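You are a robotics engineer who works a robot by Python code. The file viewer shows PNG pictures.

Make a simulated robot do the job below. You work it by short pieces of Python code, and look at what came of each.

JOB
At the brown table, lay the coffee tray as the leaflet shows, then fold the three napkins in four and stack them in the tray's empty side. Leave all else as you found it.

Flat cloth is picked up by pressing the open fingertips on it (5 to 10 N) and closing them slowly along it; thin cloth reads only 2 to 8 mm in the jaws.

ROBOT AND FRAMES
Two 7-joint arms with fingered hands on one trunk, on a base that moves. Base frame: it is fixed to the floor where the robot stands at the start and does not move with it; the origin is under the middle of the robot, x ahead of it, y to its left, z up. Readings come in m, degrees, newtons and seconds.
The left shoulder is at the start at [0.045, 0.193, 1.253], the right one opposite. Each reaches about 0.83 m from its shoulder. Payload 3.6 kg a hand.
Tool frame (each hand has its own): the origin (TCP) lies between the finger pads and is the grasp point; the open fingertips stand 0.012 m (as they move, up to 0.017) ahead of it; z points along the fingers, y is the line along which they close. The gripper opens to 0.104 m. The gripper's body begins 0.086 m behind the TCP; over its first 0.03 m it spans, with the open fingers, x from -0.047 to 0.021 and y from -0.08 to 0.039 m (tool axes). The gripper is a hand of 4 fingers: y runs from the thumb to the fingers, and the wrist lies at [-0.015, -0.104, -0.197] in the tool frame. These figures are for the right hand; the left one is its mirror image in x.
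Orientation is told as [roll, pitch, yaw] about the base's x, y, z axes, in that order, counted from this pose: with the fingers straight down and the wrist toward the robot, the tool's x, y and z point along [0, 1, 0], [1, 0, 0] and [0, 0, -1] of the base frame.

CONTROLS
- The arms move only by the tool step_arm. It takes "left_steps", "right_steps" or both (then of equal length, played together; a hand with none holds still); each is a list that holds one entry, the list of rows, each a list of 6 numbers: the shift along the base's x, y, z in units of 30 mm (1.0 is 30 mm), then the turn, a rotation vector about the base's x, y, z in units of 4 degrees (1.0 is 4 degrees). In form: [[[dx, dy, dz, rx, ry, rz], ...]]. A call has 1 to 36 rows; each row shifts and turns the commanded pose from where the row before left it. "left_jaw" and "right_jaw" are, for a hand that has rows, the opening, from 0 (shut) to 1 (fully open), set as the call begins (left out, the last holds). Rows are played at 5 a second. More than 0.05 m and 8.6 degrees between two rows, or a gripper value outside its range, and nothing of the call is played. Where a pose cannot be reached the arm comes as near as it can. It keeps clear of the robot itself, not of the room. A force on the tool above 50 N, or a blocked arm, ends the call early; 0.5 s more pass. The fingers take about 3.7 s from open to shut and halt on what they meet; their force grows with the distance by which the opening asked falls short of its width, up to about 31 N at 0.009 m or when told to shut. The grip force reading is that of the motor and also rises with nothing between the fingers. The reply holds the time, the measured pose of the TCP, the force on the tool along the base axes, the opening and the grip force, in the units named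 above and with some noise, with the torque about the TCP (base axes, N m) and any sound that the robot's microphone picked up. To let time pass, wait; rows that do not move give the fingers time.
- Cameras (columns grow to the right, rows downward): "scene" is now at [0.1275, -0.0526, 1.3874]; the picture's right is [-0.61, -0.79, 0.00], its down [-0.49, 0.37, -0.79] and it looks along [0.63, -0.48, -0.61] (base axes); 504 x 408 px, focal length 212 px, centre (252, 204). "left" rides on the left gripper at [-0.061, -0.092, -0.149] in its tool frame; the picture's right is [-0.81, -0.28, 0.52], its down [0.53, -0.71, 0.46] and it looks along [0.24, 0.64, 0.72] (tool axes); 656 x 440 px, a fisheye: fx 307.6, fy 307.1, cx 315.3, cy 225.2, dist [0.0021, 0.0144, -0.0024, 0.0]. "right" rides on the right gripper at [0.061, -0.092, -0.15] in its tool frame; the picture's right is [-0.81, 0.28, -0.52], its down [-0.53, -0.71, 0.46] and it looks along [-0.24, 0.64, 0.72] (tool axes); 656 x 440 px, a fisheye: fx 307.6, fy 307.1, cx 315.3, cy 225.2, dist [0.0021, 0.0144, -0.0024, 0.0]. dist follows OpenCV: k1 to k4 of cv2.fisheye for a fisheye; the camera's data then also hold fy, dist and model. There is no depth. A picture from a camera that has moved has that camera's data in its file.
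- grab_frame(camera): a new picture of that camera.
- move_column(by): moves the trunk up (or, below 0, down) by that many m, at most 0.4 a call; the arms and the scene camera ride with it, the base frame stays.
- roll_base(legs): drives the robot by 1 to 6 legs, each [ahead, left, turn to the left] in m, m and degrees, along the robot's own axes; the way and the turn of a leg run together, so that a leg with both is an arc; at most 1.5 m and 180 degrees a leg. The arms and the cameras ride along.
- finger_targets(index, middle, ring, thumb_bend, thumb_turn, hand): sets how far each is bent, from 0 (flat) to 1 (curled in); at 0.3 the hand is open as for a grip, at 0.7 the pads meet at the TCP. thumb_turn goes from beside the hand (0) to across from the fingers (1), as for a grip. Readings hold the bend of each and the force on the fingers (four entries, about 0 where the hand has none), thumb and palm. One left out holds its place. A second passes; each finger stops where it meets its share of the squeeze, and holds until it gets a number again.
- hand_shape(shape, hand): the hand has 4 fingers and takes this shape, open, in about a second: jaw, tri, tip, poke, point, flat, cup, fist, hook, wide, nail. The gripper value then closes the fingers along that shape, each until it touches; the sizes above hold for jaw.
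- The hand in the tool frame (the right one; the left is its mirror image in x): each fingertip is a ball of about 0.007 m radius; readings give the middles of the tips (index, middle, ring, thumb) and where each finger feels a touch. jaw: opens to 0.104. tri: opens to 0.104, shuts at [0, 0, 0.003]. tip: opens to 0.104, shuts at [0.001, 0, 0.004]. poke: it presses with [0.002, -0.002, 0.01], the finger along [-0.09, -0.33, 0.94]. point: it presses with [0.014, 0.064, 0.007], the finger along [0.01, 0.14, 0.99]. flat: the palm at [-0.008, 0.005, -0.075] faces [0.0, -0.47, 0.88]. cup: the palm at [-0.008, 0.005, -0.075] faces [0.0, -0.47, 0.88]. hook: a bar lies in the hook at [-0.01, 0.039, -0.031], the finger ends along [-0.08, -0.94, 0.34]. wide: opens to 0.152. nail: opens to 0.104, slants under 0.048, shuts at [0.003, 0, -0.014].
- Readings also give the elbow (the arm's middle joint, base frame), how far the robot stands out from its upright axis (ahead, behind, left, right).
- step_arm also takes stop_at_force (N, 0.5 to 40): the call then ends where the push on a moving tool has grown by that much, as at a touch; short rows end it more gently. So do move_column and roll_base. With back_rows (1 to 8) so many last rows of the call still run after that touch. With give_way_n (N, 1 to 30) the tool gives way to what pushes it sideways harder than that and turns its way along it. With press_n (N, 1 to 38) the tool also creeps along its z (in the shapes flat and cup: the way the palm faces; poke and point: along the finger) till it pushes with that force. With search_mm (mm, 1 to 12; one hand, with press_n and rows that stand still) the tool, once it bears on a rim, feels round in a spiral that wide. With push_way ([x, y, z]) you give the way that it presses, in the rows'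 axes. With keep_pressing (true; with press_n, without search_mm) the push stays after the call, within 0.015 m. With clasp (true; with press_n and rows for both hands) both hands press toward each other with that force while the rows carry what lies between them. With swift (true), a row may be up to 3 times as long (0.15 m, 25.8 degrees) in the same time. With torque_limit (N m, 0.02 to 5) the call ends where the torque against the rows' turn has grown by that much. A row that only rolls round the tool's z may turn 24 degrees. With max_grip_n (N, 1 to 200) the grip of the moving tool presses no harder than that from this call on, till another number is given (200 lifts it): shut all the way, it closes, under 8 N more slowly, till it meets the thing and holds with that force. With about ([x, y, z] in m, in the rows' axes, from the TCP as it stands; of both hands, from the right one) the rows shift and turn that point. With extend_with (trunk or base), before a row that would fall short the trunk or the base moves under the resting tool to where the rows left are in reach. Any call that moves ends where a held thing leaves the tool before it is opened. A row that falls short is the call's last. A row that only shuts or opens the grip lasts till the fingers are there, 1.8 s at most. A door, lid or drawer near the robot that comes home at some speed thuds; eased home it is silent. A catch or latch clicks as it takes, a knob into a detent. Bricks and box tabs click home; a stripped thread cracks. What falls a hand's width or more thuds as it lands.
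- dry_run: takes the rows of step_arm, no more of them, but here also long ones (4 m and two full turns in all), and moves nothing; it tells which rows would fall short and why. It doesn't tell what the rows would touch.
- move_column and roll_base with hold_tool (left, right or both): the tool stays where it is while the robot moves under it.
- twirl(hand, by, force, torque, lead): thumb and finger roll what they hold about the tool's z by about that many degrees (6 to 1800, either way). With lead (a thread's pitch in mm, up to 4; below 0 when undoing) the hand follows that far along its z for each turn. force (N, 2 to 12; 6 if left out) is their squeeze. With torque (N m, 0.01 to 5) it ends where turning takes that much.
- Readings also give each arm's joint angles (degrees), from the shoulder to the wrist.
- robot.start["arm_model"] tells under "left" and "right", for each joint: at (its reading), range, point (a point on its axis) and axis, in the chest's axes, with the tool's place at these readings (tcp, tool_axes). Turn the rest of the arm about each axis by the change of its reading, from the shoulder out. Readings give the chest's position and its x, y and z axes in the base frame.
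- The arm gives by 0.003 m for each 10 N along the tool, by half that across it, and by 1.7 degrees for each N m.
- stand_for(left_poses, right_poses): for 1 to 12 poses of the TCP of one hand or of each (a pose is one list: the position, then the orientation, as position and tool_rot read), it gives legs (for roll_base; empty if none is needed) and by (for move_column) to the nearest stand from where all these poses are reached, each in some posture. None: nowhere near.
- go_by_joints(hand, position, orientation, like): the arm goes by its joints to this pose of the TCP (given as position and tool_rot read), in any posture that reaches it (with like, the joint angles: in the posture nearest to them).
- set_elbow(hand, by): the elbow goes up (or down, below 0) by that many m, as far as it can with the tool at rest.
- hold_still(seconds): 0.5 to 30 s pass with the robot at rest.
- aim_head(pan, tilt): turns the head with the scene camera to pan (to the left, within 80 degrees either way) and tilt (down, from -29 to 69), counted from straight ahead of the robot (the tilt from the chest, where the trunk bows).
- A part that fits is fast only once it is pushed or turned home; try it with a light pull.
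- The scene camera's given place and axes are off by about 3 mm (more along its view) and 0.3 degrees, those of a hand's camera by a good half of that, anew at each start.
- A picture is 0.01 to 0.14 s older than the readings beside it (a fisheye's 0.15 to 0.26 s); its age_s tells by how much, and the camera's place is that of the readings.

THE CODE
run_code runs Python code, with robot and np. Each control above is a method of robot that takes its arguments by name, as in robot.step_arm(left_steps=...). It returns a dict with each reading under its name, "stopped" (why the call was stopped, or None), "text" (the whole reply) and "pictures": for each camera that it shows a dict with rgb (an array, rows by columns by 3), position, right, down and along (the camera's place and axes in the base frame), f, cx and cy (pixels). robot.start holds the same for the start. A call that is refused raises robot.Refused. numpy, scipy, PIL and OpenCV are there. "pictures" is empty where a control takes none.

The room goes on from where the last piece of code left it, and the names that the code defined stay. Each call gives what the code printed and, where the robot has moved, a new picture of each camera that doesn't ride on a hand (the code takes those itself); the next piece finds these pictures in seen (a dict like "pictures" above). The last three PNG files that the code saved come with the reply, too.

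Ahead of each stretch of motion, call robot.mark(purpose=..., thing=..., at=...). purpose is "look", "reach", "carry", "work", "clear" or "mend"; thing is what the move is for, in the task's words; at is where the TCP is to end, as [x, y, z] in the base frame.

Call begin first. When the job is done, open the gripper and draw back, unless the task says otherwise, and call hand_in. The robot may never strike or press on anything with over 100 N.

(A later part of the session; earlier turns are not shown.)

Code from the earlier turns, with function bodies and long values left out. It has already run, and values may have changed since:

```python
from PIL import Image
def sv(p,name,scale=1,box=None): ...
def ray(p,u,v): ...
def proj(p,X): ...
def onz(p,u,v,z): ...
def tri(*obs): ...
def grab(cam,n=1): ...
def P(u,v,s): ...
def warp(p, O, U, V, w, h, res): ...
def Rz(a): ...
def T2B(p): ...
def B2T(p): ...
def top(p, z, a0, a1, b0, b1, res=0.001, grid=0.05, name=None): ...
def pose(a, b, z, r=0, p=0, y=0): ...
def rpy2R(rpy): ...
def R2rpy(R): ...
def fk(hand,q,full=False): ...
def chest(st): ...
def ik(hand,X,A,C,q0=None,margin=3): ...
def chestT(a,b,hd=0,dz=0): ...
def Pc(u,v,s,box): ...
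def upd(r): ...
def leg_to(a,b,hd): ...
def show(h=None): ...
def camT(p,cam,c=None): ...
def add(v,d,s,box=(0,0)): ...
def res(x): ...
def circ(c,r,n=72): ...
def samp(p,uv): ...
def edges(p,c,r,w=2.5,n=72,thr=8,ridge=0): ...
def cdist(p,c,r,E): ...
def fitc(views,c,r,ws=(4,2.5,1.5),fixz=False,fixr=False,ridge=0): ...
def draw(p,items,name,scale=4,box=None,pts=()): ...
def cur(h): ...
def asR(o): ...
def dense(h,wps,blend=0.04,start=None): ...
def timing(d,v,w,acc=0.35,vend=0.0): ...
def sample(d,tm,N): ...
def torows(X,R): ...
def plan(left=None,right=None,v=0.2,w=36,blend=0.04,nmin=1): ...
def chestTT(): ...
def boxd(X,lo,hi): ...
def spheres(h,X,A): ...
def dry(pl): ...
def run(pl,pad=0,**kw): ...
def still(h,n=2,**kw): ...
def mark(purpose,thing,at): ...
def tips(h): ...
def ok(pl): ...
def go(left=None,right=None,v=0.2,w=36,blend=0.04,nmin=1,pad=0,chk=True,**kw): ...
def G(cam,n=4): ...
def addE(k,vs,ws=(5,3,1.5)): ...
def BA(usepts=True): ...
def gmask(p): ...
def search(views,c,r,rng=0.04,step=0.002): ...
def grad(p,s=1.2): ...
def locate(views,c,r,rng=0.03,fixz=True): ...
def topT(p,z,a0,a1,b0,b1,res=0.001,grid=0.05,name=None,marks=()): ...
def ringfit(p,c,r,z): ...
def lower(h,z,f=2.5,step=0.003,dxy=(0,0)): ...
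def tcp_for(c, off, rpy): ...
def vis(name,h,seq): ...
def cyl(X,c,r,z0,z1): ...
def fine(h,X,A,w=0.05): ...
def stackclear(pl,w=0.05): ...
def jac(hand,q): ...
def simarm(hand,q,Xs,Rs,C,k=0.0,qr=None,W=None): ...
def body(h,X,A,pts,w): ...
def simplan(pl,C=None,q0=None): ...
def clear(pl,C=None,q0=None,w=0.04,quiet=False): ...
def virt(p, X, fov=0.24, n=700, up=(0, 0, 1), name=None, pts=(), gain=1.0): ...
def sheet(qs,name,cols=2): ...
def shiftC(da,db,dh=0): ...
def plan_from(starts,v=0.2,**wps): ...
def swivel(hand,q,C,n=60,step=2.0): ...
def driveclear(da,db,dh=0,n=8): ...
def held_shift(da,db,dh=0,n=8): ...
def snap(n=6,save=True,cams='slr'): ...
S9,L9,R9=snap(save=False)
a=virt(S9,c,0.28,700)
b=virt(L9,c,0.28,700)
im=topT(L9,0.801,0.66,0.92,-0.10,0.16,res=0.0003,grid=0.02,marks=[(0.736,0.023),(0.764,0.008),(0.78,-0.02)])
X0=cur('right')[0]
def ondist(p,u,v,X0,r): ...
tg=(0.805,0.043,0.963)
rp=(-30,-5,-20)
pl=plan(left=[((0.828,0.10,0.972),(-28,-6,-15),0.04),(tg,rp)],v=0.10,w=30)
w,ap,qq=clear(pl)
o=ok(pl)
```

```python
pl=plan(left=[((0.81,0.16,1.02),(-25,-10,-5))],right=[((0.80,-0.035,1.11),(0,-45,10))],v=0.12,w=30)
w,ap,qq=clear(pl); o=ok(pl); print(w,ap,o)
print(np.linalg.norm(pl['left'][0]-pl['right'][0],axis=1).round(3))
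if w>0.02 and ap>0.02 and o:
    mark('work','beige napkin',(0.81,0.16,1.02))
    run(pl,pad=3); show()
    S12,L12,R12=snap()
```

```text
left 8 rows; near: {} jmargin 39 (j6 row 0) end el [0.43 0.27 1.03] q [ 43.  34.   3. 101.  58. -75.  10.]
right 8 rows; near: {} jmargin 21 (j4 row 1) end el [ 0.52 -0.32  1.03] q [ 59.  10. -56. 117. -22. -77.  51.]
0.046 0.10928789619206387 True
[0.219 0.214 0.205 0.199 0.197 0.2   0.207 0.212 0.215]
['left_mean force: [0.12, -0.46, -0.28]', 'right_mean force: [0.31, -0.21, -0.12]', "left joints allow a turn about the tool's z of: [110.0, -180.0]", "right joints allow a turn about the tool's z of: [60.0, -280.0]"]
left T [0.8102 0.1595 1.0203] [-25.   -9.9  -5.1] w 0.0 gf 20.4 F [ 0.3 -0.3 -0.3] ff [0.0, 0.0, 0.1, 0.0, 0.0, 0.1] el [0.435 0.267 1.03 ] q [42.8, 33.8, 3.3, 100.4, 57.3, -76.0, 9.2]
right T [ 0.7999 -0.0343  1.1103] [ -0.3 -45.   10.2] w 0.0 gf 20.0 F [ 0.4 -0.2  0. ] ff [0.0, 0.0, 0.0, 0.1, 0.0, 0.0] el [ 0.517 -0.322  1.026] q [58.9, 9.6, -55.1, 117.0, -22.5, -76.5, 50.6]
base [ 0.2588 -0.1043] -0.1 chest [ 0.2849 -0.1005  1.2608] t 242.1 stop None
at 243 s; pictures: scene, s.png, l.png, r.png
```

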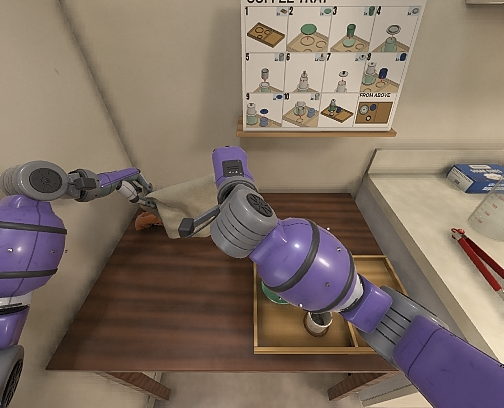

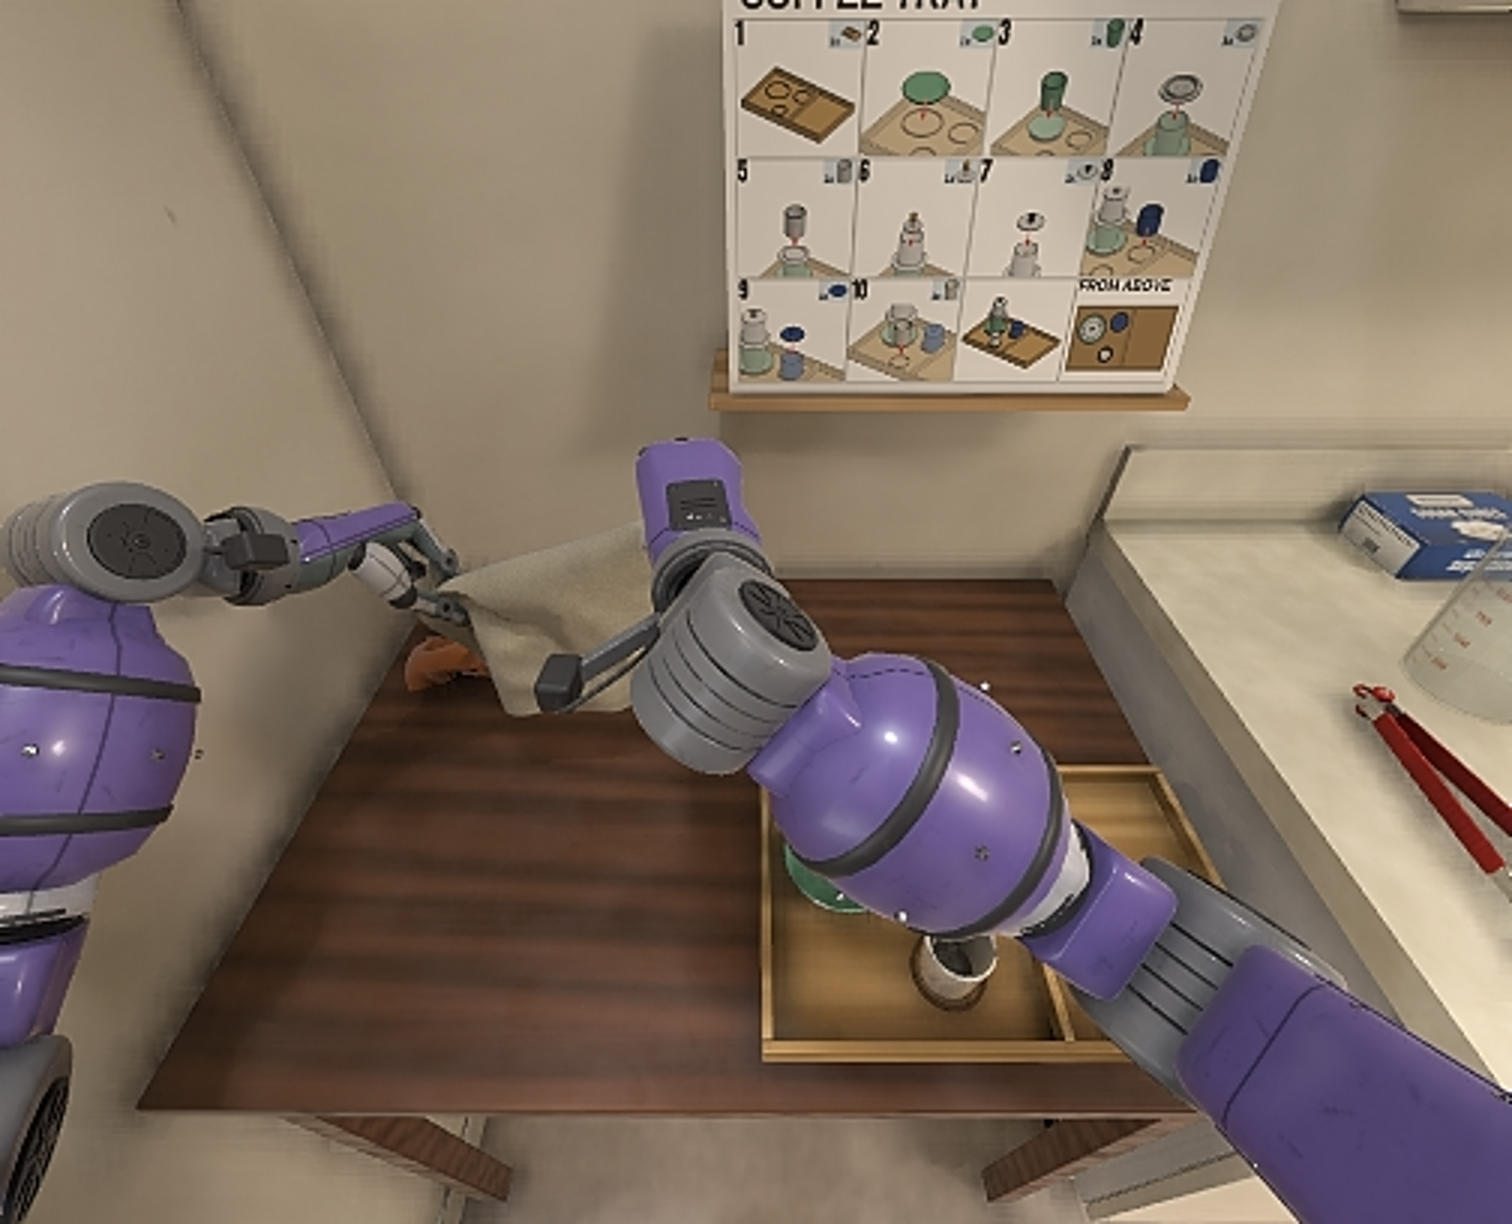

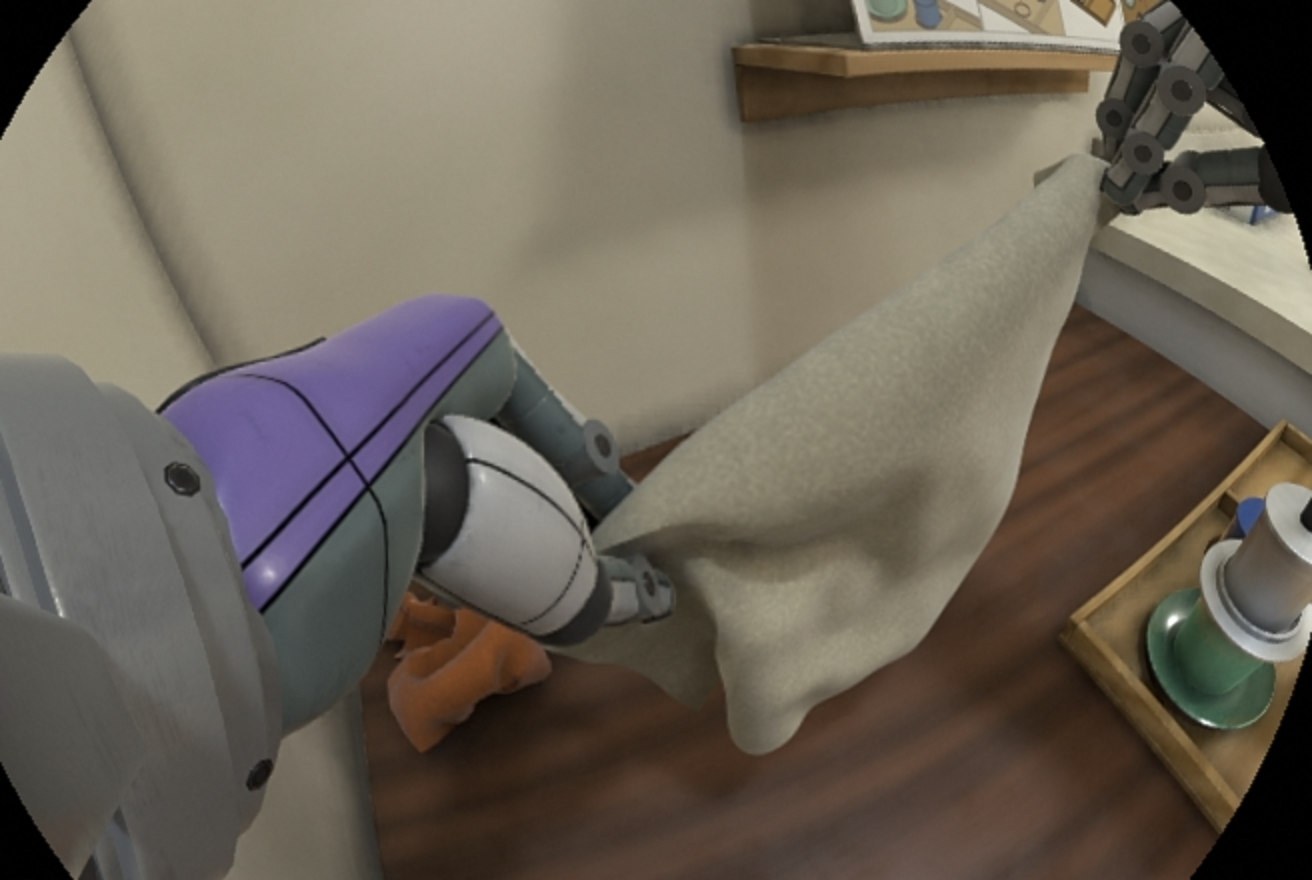

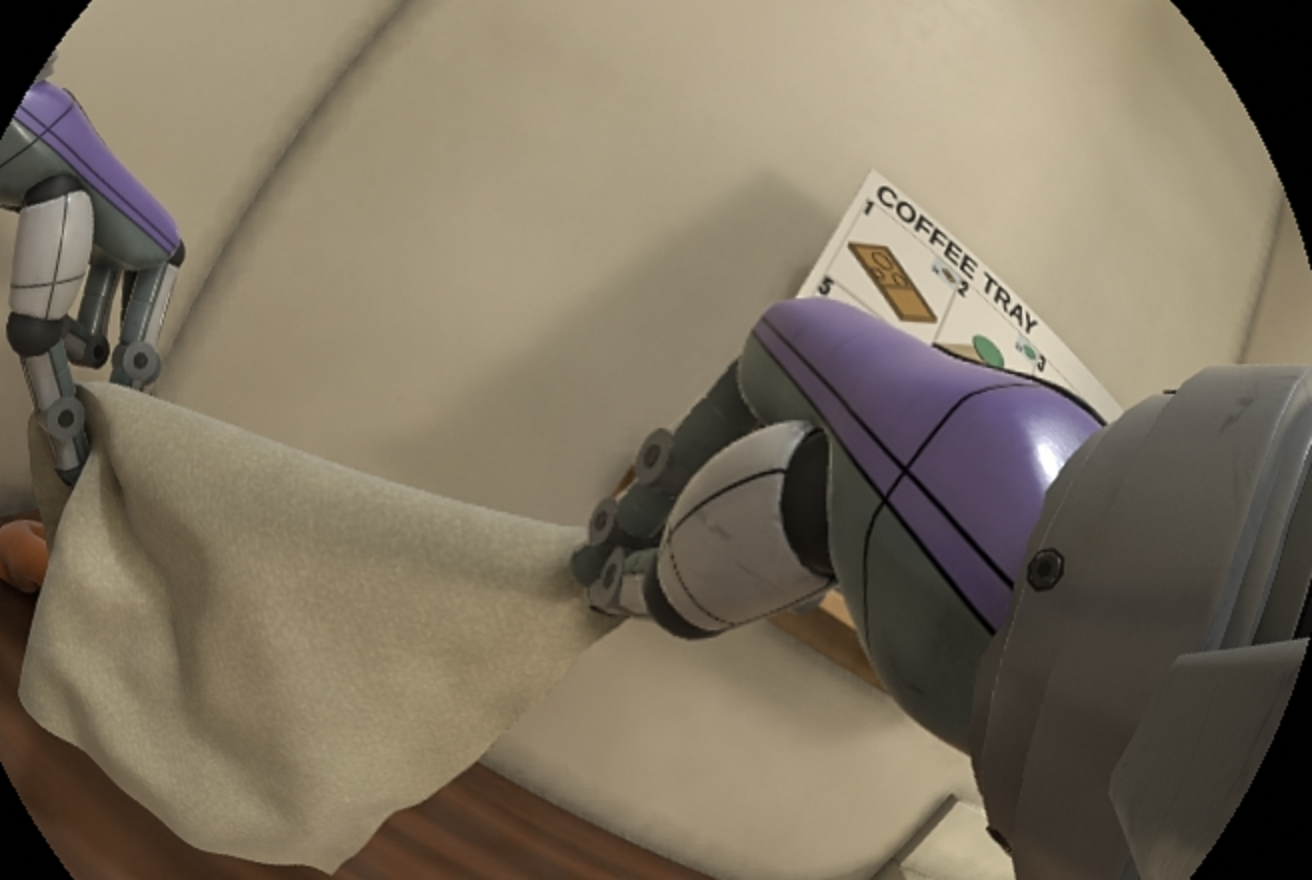

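```python
c=[0.80,0.06,0.98]
a=virt(S12,c,0.34,700);b=virt(L12,c,0.34,700);d=virt(R12,c,0.34,700)
sheet([a,b,d],'v.png',2)
for nm,o in (('B',((L12,*P(915,650,2)),(R12,*P(330,873,2)))),('lobe',((L12,*P(760,752,2)),(R12,*P(20,700,2)),(S12,*P(512,714,3))))):
    print(nm,tri(*o))
```

```text
B (array([ 0.8283, -0.0016,  0.8596]), [0.0261, 0.0261])
lobe (array([0.7759, 0.1336, 0.9145]), [0.0014, 0.0021, 0.0015])
at 243 s; pictures: v.png
```

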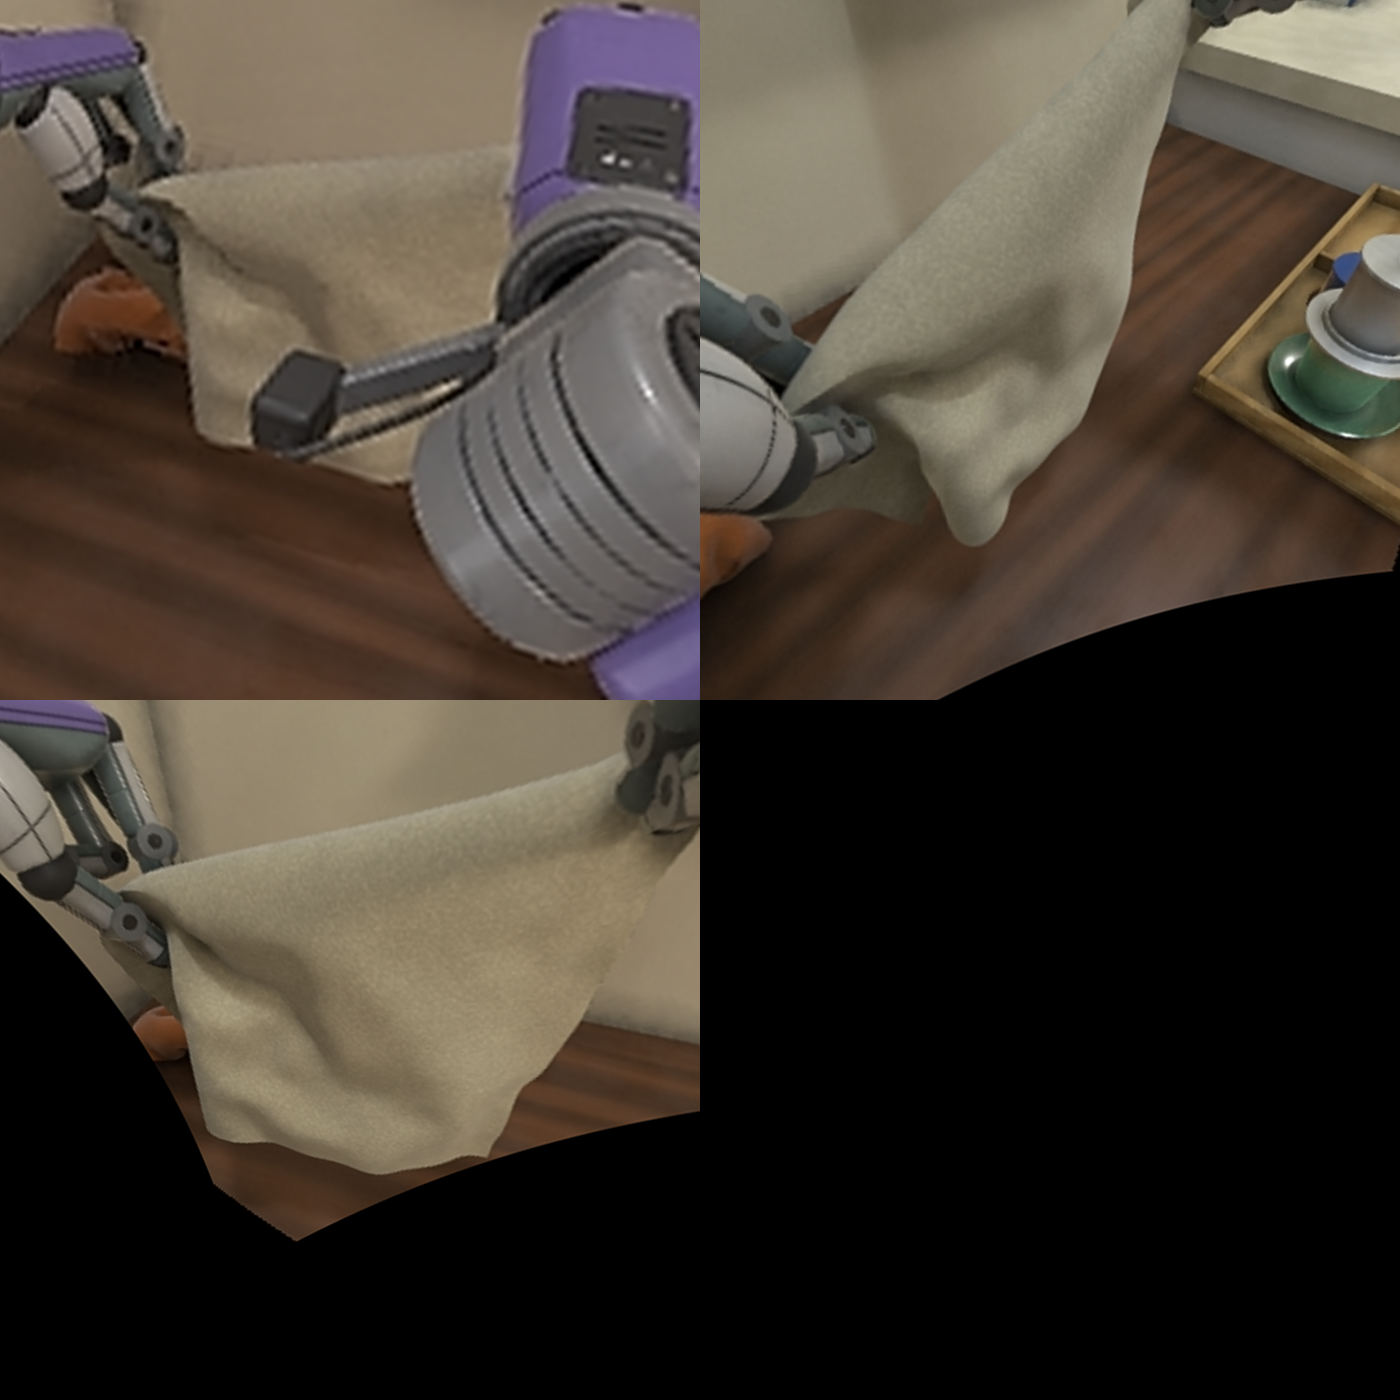

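```python
def sync(wl,wr,v=0.12,w=30,blend=0.04):
    # both hands pass their k-th waypoints at the same time
    from scipy.spatial.transform import Rotation as Ro, Slerp
    W={}
    for h,wp in (('left',wl),('right',wr)):
        if wp is None: continue
        X,A=cur(h); Xs=[X]; Rs=[Ro.from_matrix(A)]
        for p,r in wp:
            Xs.append(np.array(p,float)); Rs.append(Rs[-1] if r is None else Ro.from_matrix(np.array(rpy2R(r))) )
        W[h]=(np.array(Xs),Ro.concatenate(Rs))
    n=len(next(iter(W.values()))[0]); T=[0]
    for i in range(n-1):
        T.append(T[-1]+max(1e-3,max(max(np.linalg.norm(X[i+1]-X[i])/v,np.degrees((R[i+1]*R[i].inv()).magnitude())/w) for X,R in W.values())))
    T=np.array(T); N=int(np.ceil((T[-1]+0.3)*5)); 
    u=np.linspace(0,1,N+1); k=min(0.3,1.5/N)
    vel=np.minimum(1,np.minimum((u[:-1]+0.5/N)/k,(1-u[:-1]-0.5/N)/k)); s=np.r_[0,np.cumsum(vel)]; s=s/s[-1]*T[-1]
    out={}
    for h,(X,R) in W.items():
        f=lambda t: np.stack([np.interp(t,T,X[:,j]) for j in range(3)],1)
        d=np.minimum(np.minimum(s,T[-1]-s),blend/v/2)
        out[h]=((f(s-d)+2*f(s)+f(s+d))/4,Slerp(T,R)(np.clip(s,0,T[-1])))
    return out
pl=sync([((0.80,0.165,0.935),(-25,-10,-5)),((0.70,0.168,0.838),(-20,-8,-5)),((0.665,0.168,0.825),(-15,-5,-5))],
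        [((0.79,-0.03,1.025),(0,-25,10)),((0.69,-0.027,0.928),(0,-10,20)),((0.58,-0.027,0.83),(0,0,30))])
print(clear(pl),ok(pl)); print(np.linalg.norm(pl['left'][0]-pl['right'][0],axis=1).round(3))
```

```text
left 18 rows; near: {} jmargin 32 (j4 row 18) end el [0.26 0.24 0.98] q [  4.  28.   9. 112.  46. -58.  -2.]
right 18 rows; near: {} jmargin 25 (j4 row 15) end el [ 0.41 -0.36  0.97] q [ 37.  17. -67. 118.  -1. -80.  43.]
(0.042, np.float64(0.13349289033371187), {'left': array([  4.2265,  27.6603,   9.3893, 112.0142,  45.7192, -57.5629,  -1.7789]), 'right': array([ 36.8718,  17.4887, -67.428 , 118.0505,  -0.8636, -79.9882,  42.5125])}) True
[0.214 0.214 0.214 0.215 0.215 0.215 0.215 0.215 0.215 0.215 0.215 0.213 0.21  0.207 0.206 0.207 0.208 0.211 0.213]
at 243 s; pictures: scene
```

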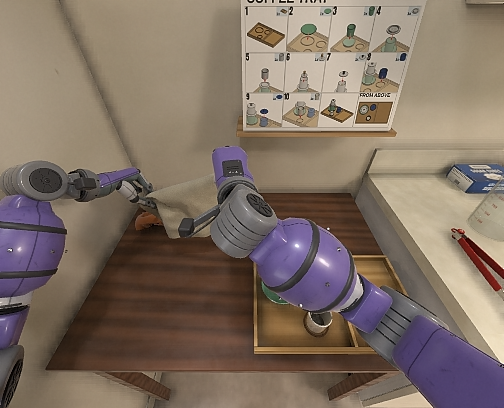

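```python
mark('carry','beige napkin',(0.58,-0.027,0.83))
run(pl,pad=2); show()
S13,L13,R13=snap()
```

```text
['left_mean force: [0.01, -0.41, -0.15]', 'right_mean force: [0.37, -0.08, 0.22]', "left joints allow a turn about the tool's z of: [190.0, -120.0]", "right joints allow a turn about the tool's z of: [70.0, -240.0]"]
left T [0.6649 0.1683 0.8248] [-15.1  -5.   -4.8] w 0.0 gf 20.0 F [ 0.4 -0.4 -0.1] ff [0.0, 0.1, 0.0, 0.0, 0.1, 0.1] el [0.262 0.241 0.982] q [4.2, 27.5, 9.4, 111.8, 45.7, -57.5, -1.8]
right T [ 0.58   -0.0275  0.8293] [ 0.2  0.1 30.1] w 0.0 gf 19.7 F [0.5 0.1 0.3] ff [0.1, 0.1, 0.0, 0.0, 0.0, 0.0] el [ 0.409 -0.362  0.968] q [36.9, 17.7, -67.5, 117.8, -0.4, -79.6, 42.7]
base [ 0.2589 -0.1043] -0.1 chest [ 0.2846 -0.1004  1.2615] t 246.9 stop None
at 247 s; pictures: scene, s.png, l.png, r.png
```

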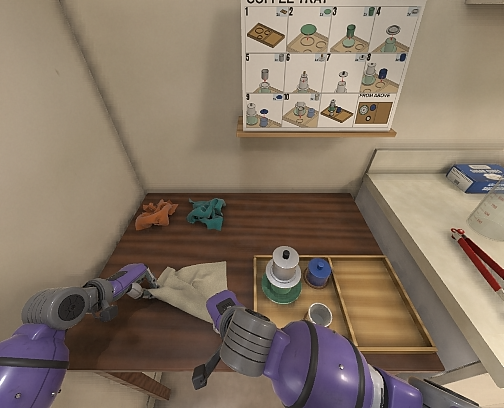

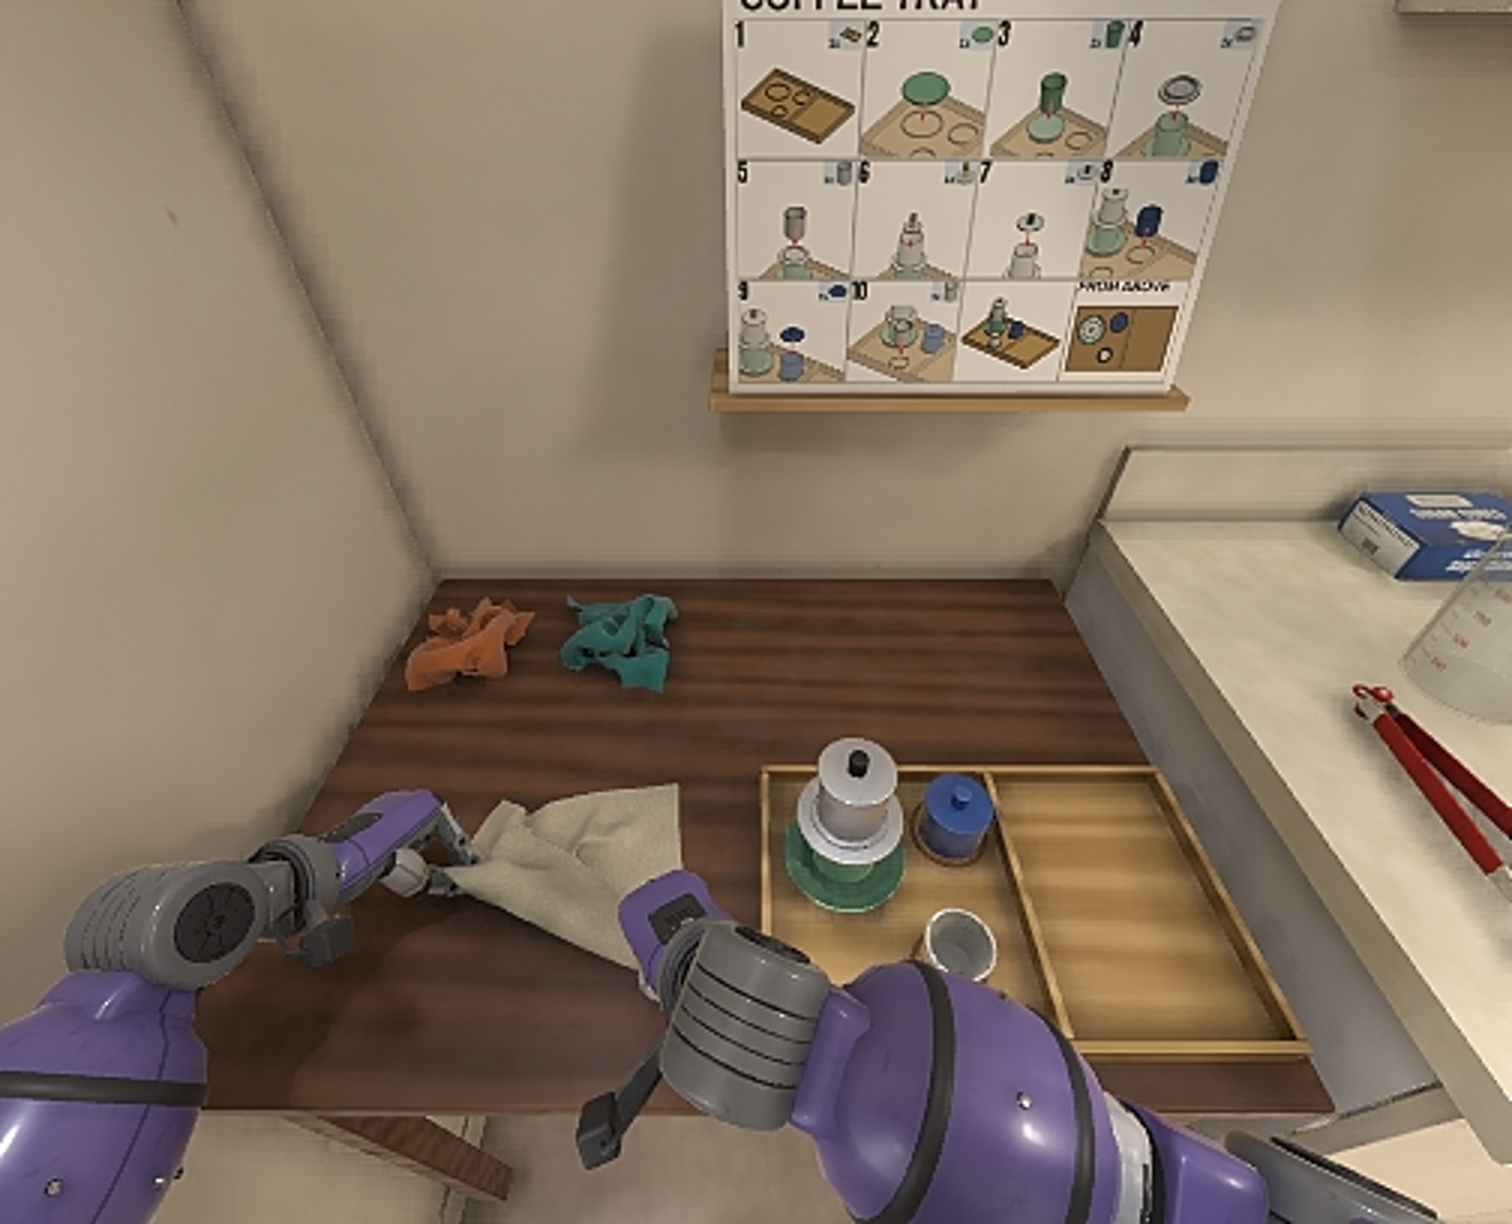

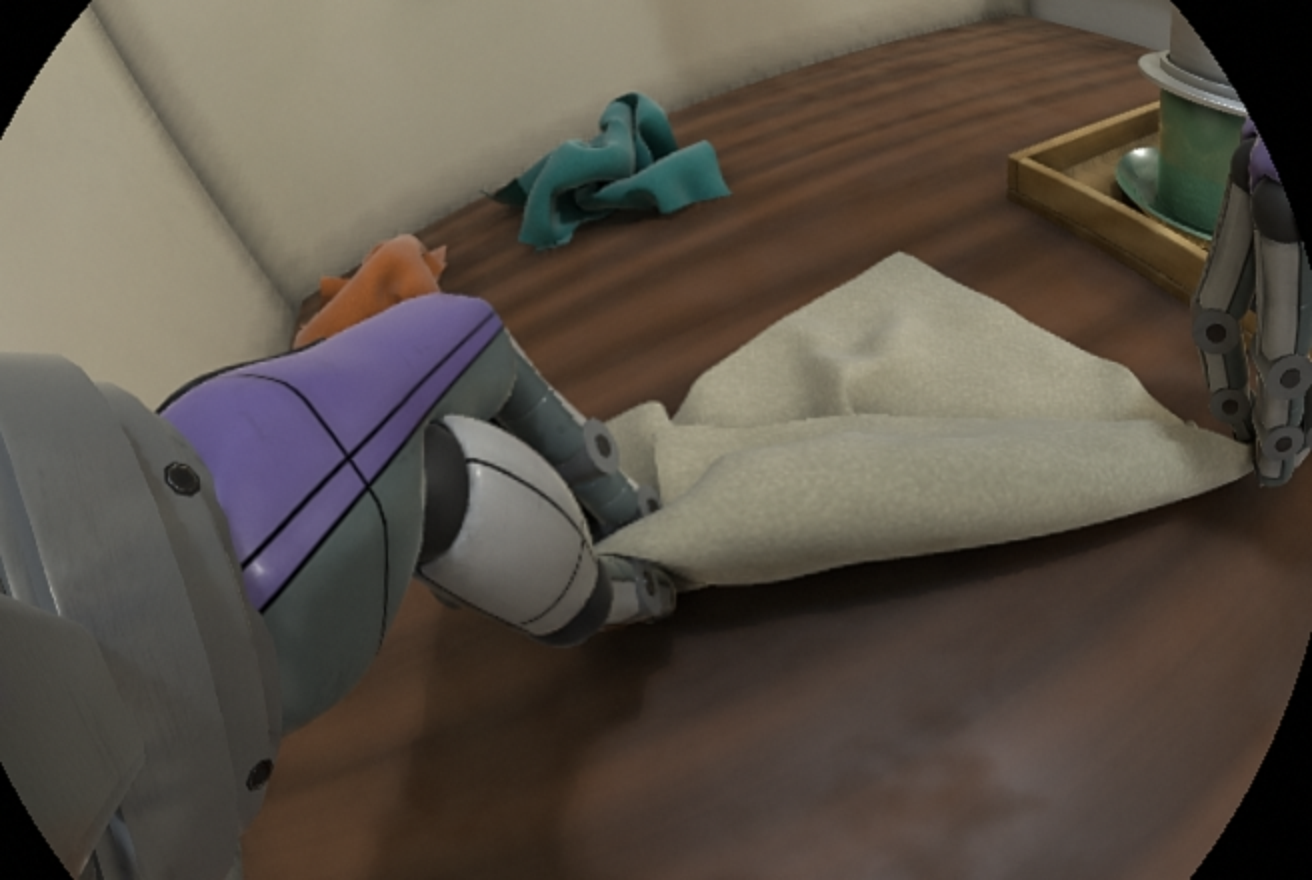

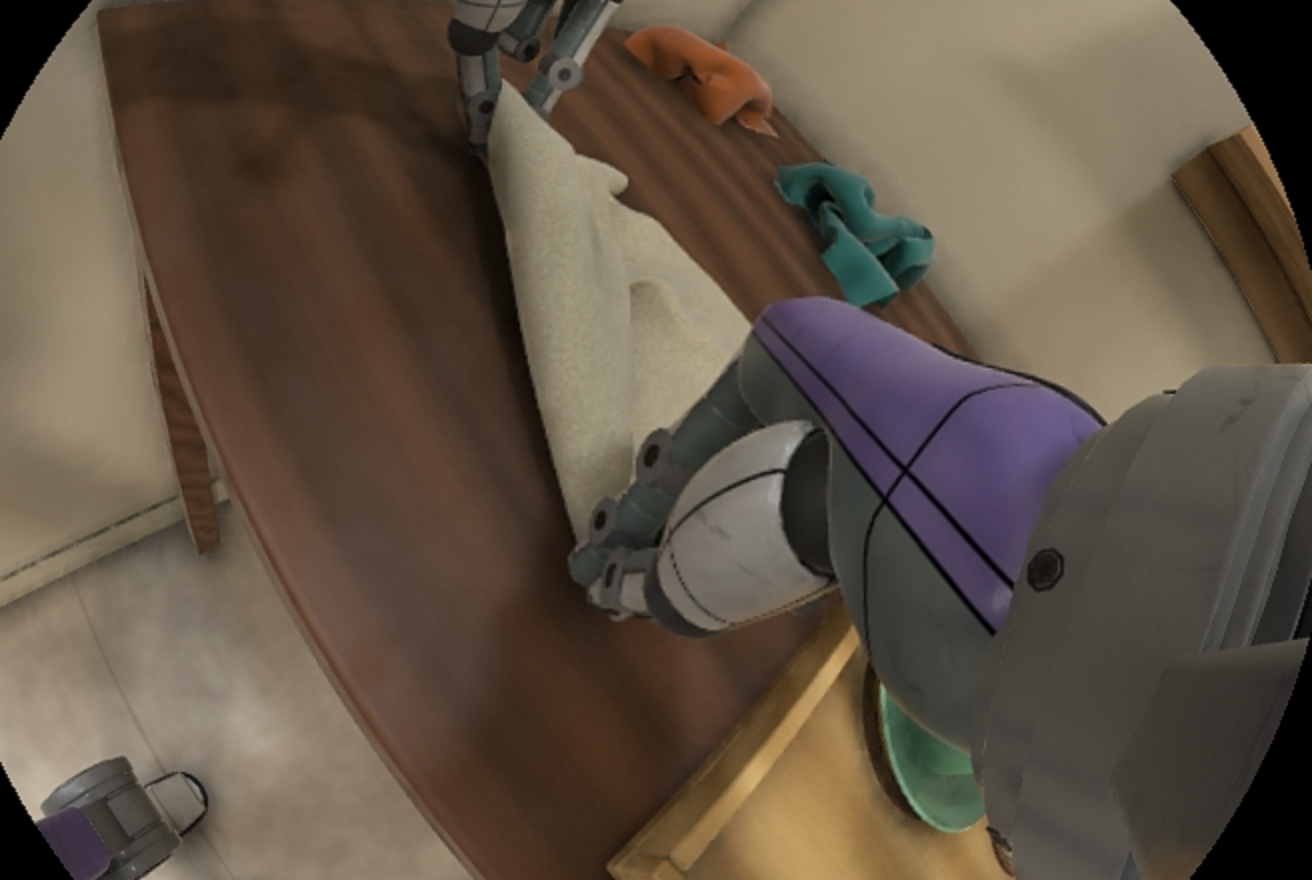

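```python
a=topT(S13,0.803,0.52,0.84,-0.10,0.24,res=0.0005,grid=0.05)
b=topT(L13,0.803,0.52,0.84,-0.10,0.24,res=0.0005,grid=0.05)
sheet([a,b],'v.png')
print(onz(S13,*P(679,784,3),0.803),onz(L13,*P(900,251,2),0.803),tri((S13,*P(679,784,3)),(L13,*P(900,251,2))))
c=[0.73,0.13,0.81]
sheet([virt(S13,c,0.2,600),virt(L13,c,0.2,600),virt(R13,c,0.2,600)],'w.png',3)
```

```text
[ 0.773  -0.0153  0.803 ] [ 0.7731 -0.0147  0.803 ] (array([ 0.7734, -0.0151,  0.8026]), [0.0002, 0.0002])
at 247 s; pictures: v.png, w.png
```

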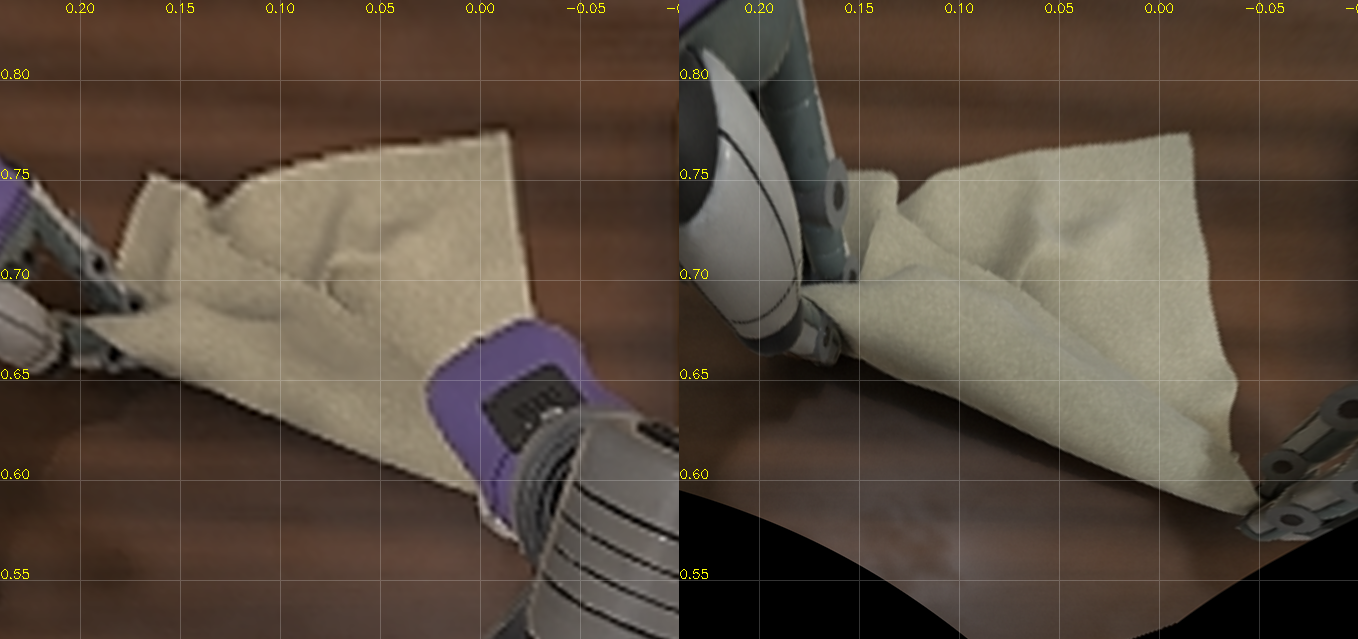

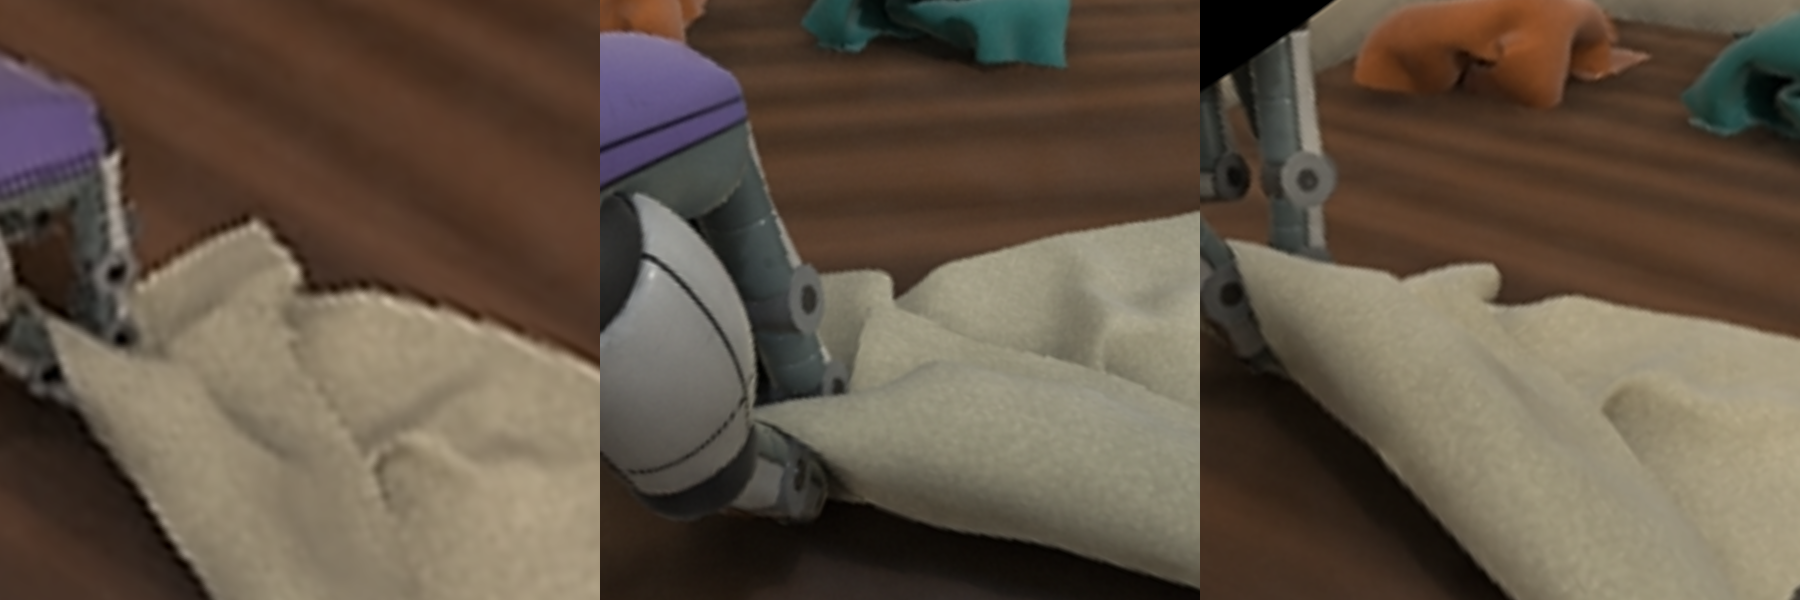

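```python
def holdfirst(pl,n):
    from scipy.spatial.transform import Rotation as Ro
    return {h:(np.r_[np.repeat(X[:1],n,0),X],Ro.concatenate([R[0]]*n+[R])) for h,(X,R) in pl.items()}
pl=sync([((0.668,0.178,0.87),(-12,-3,-5)),((0.72,0.185,0.885),(0,0,0))],
        [((0.58,-0.0275,0.83),None),((0.562,-0.074,0.842),(0,0,30))],v=0.08)
pl=holdfirst(pl,5)
w,ap,qq=clear(pl); o=ok(pl); print(w,ap,o)
if w>0.004 and o:
    mark('work','beige napkin',(0.562,-0.074,0.842))
    run(pl,pad=2,left_jaw=0.3); show()
    S14,L14,R14=snap(cams='l')
    a=topT(S14,0.803,0.52,0.84,-0.10,0.24,res=0.0005,grid=0.05)
    b=topT(L14,0.803,0.52,0.84,-0.10,0.24,res=0.0005,grid=0.05)
    sheet([a,b],'v.png')
```

```text
left 13 rows; near: {} jmargin 26 (j4 row 10) end el [0.35 0.25 0.99] q [ 22.  30.  -0. 115.  25. -78.  13.]
right 13 rows; near: {'tray': (0.009, 13, 'fing')} jmargin 16 (j4 row 13) end el [ 0.39 -0.41  0.98] q [ 34.  27. -66. 128.   1. -80.  43.]
0.009 0.14155369314033878 True
['left_mean force: [0.25, -0.5, -0.34]', 'right_mean force: [0.25, -0.11, 0.04]', "left joints allow a turn about the tool's z of: [200.0, -220.0]", "right joints allow a turn about the tool's z of: [70.0, -260.0]"]
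left T [0.7204 0.1847 0.8849] [0.2 0.1 0. ] w 0.0333 gf 0.0 F [ 0.3 -0.5 -0.4] ff [0.0, 0.0, 0.0, 0.0, 0.0, 0.1] el [0.348 0.25  0.987] q [22.1, 30.4, -0.7, 114.9, 24.8, -78.2, 13.1]
right T [ 0.5616 -0.0741  0.8425] [-0.2  0.3 30. ] w 0.0 gf 20.4 F [ 0.4 -0.   0.3] ff [0.0, 0.0, 0.1, 0.1, 0.1, 0.0] el [ 0.394 -0.408  0.978] q [34.7, 26.4, -66.3, 127.8, 0.8, -81.0, 43.0]
base [ 0.2588 -0.1043] -0.1 chest [ 0.2847 -0.1003  1.2611] t 250.8 stop None
at 251 s; pictures: scene, l.png, v.png
```

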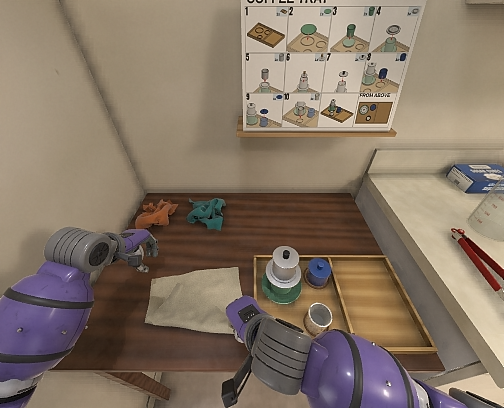

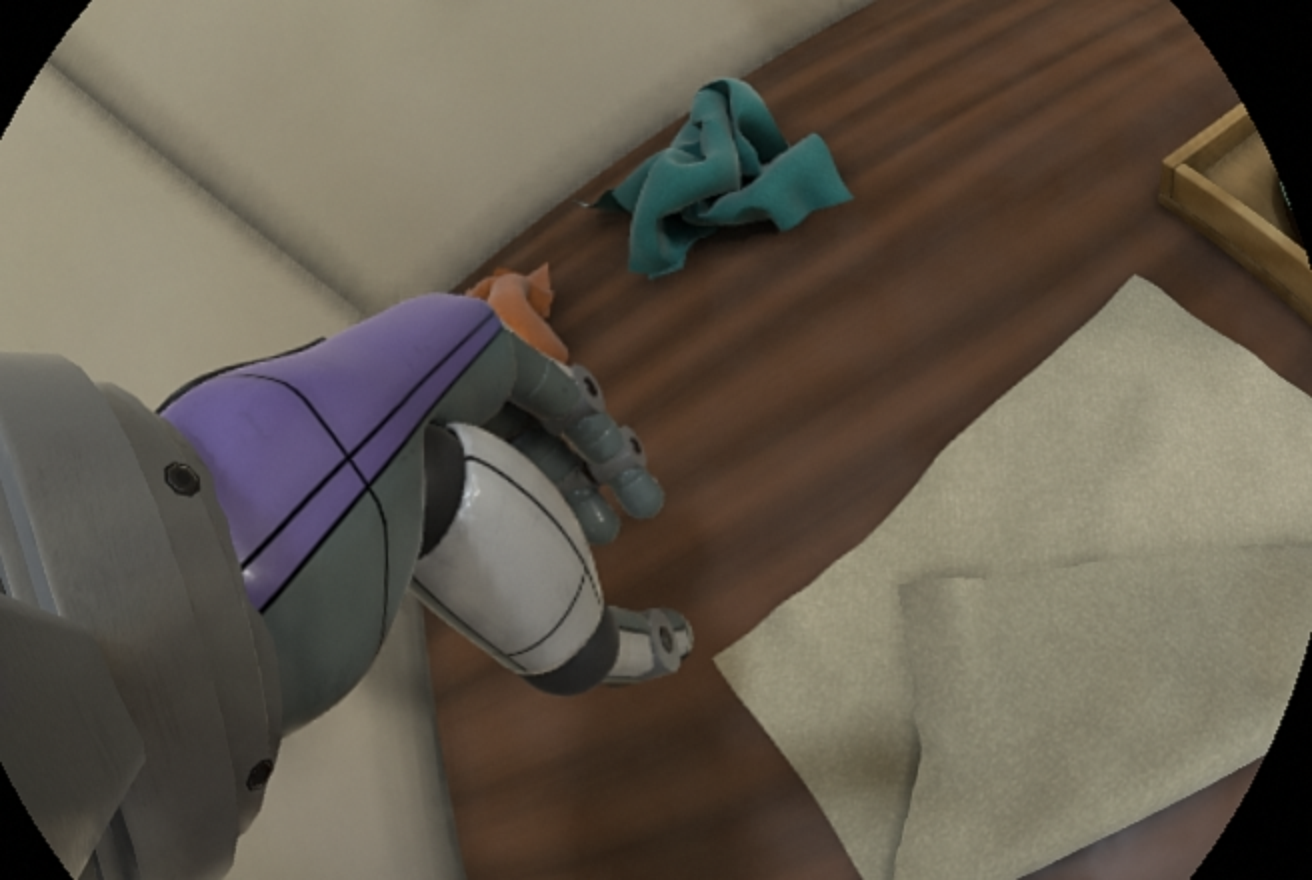

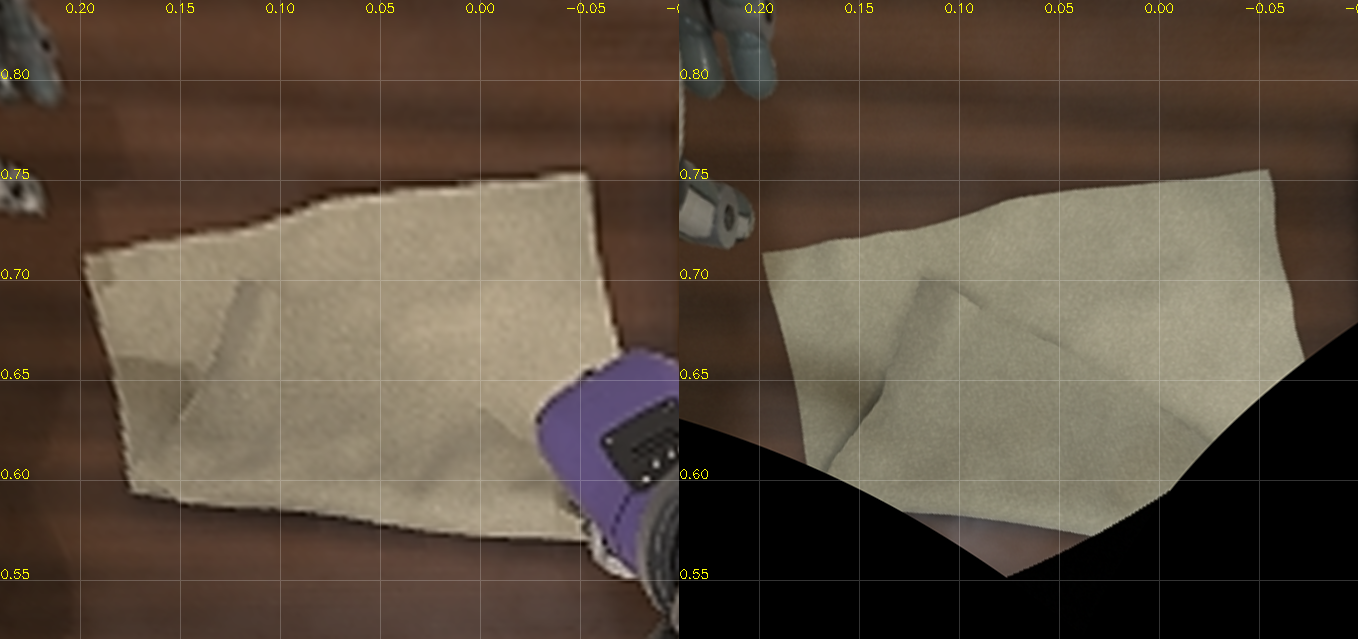

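```python
def corner_grips(B,C,din=0.016,dside=0.018):
    B=np.array(B[:2]); C=np.array(C[:2]); e=(C-B)/np.linalg.norm(C-B); n=np.array([e[1],-e[0]]); yaw=np.degrees(np.arctan2(n[1],n[0]))
    return C-n*din-e*dside, B-n*din+e*dside, yaw
B_=onz(L14,*P(1136,275,2),0.803); C_=onz(L14,*P(713,658,2),0.803); print(B_,C_,np.linalg.norm(B_-C_))
gl,gr,yw=corner_grips(B_,C_); print(gl,gr,yw)
pl=sync([((0.715,0.183,0.88),(0,0,2)),((0.705,0.18,0.865),(0,0,6)),((*gl,0.84),(0,0,yw))],
        [((0.575,-0.065,0.885),(0,0,28)),((0.71,-0.04,0.88),(0,0,14)),((*gr,0.84),(0,0,yw))],v=0.15)
pl=holdfirst(pl,5)
w,ap,qq=clear(pl); o=ok(pl); print(w,ap,o)
if w>0.004 and o:
    mark('reach','beige napkin',(*gr,0.812))
    run(pl,pad=2,left_jaw=0.26,right_jaw=0.26); show()
    S15,L15,R15=snap(cams='lr')
    a=topT(S15,0.803,0.52,0.84,-0.10,0.24,res=0.0007,grid=0.05)
    b=topT(L15,0.803,0.52,0.84,-0.10,0.24,res=0.0007,grid=0.05,marks=[gl,gr])
    c=topT(R15,0.803,0.52,0.84,-0.10,0.24,res=0.0007,grid=0.05,marks=[gl,gr])
    sheet([a,b,c],'v.png',3)
```

```text
[ 0.7544 -0.0544  0.803 ] [0.7133 0.1982 0.803 ] 0.2558550896547382
[0.7004 0.1778] [ 0.7357 -0.0392] 9.248116956072828
left 15 rows; near: {} jmargin 27 (j4 row 12) end el [0.32 0.22 0.97] q [ 16.  25.  -2. 115.  13. -74.  21.]
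right 15 rows; near: {'tray': (0.009, 0, 'fing')} jmargin 14 (j4 row 7) end el [ 0.47 -0.31  0.99] q [ 49.   7. -56.  93.   2. -79.  49.]
arms apart 0.034 (15, 'hand', 'hand')
0.009 0.03385508965473817 True
['left_mean force: [0.08, 0.02, -0.04]', 'right_mean force: [0.48, -0.18, 0.19]', "left joints allow a turn about the tool's z of: [210.0, -70.0]", "right joints allow a turn about the tool's z of: [70.0, -130.0]"]
left T [0.7004 0.1781 0.8398] [ 0.2 -0.2  9.4] w 0.0261 gf 0.1 F [ 0.2 -0.1  0. ] ff [0.1, 0.0, 0.0, 0.0, 0.0, 0.0] el [0.316 0.221 0.97 ] q [15.6, 24.6, -1.6, 114.8, 12.5, -73.7, 21.0]
right T [ 0.7363 -0.039   0.8398] [ 0.3 -0.1  9.3] w 0.0273 gf 0.0 F [ 0.5 -0.1  0.2] ff [0.0, 0.1, 0.0, 0.1, 0.0, 0.1] el [ 0.474 -0.309  0.993] q [48.9, 7.2, -56.0, 93.2, 1.8, -78.6, 48.7]
base [ 0.2588 -0.1043] -0.1 chest [ 0.2845 -0.1004  1.2616] t 255.0 stop None
at 255 s; pictures: scene, l.png, r.png, v.png
```

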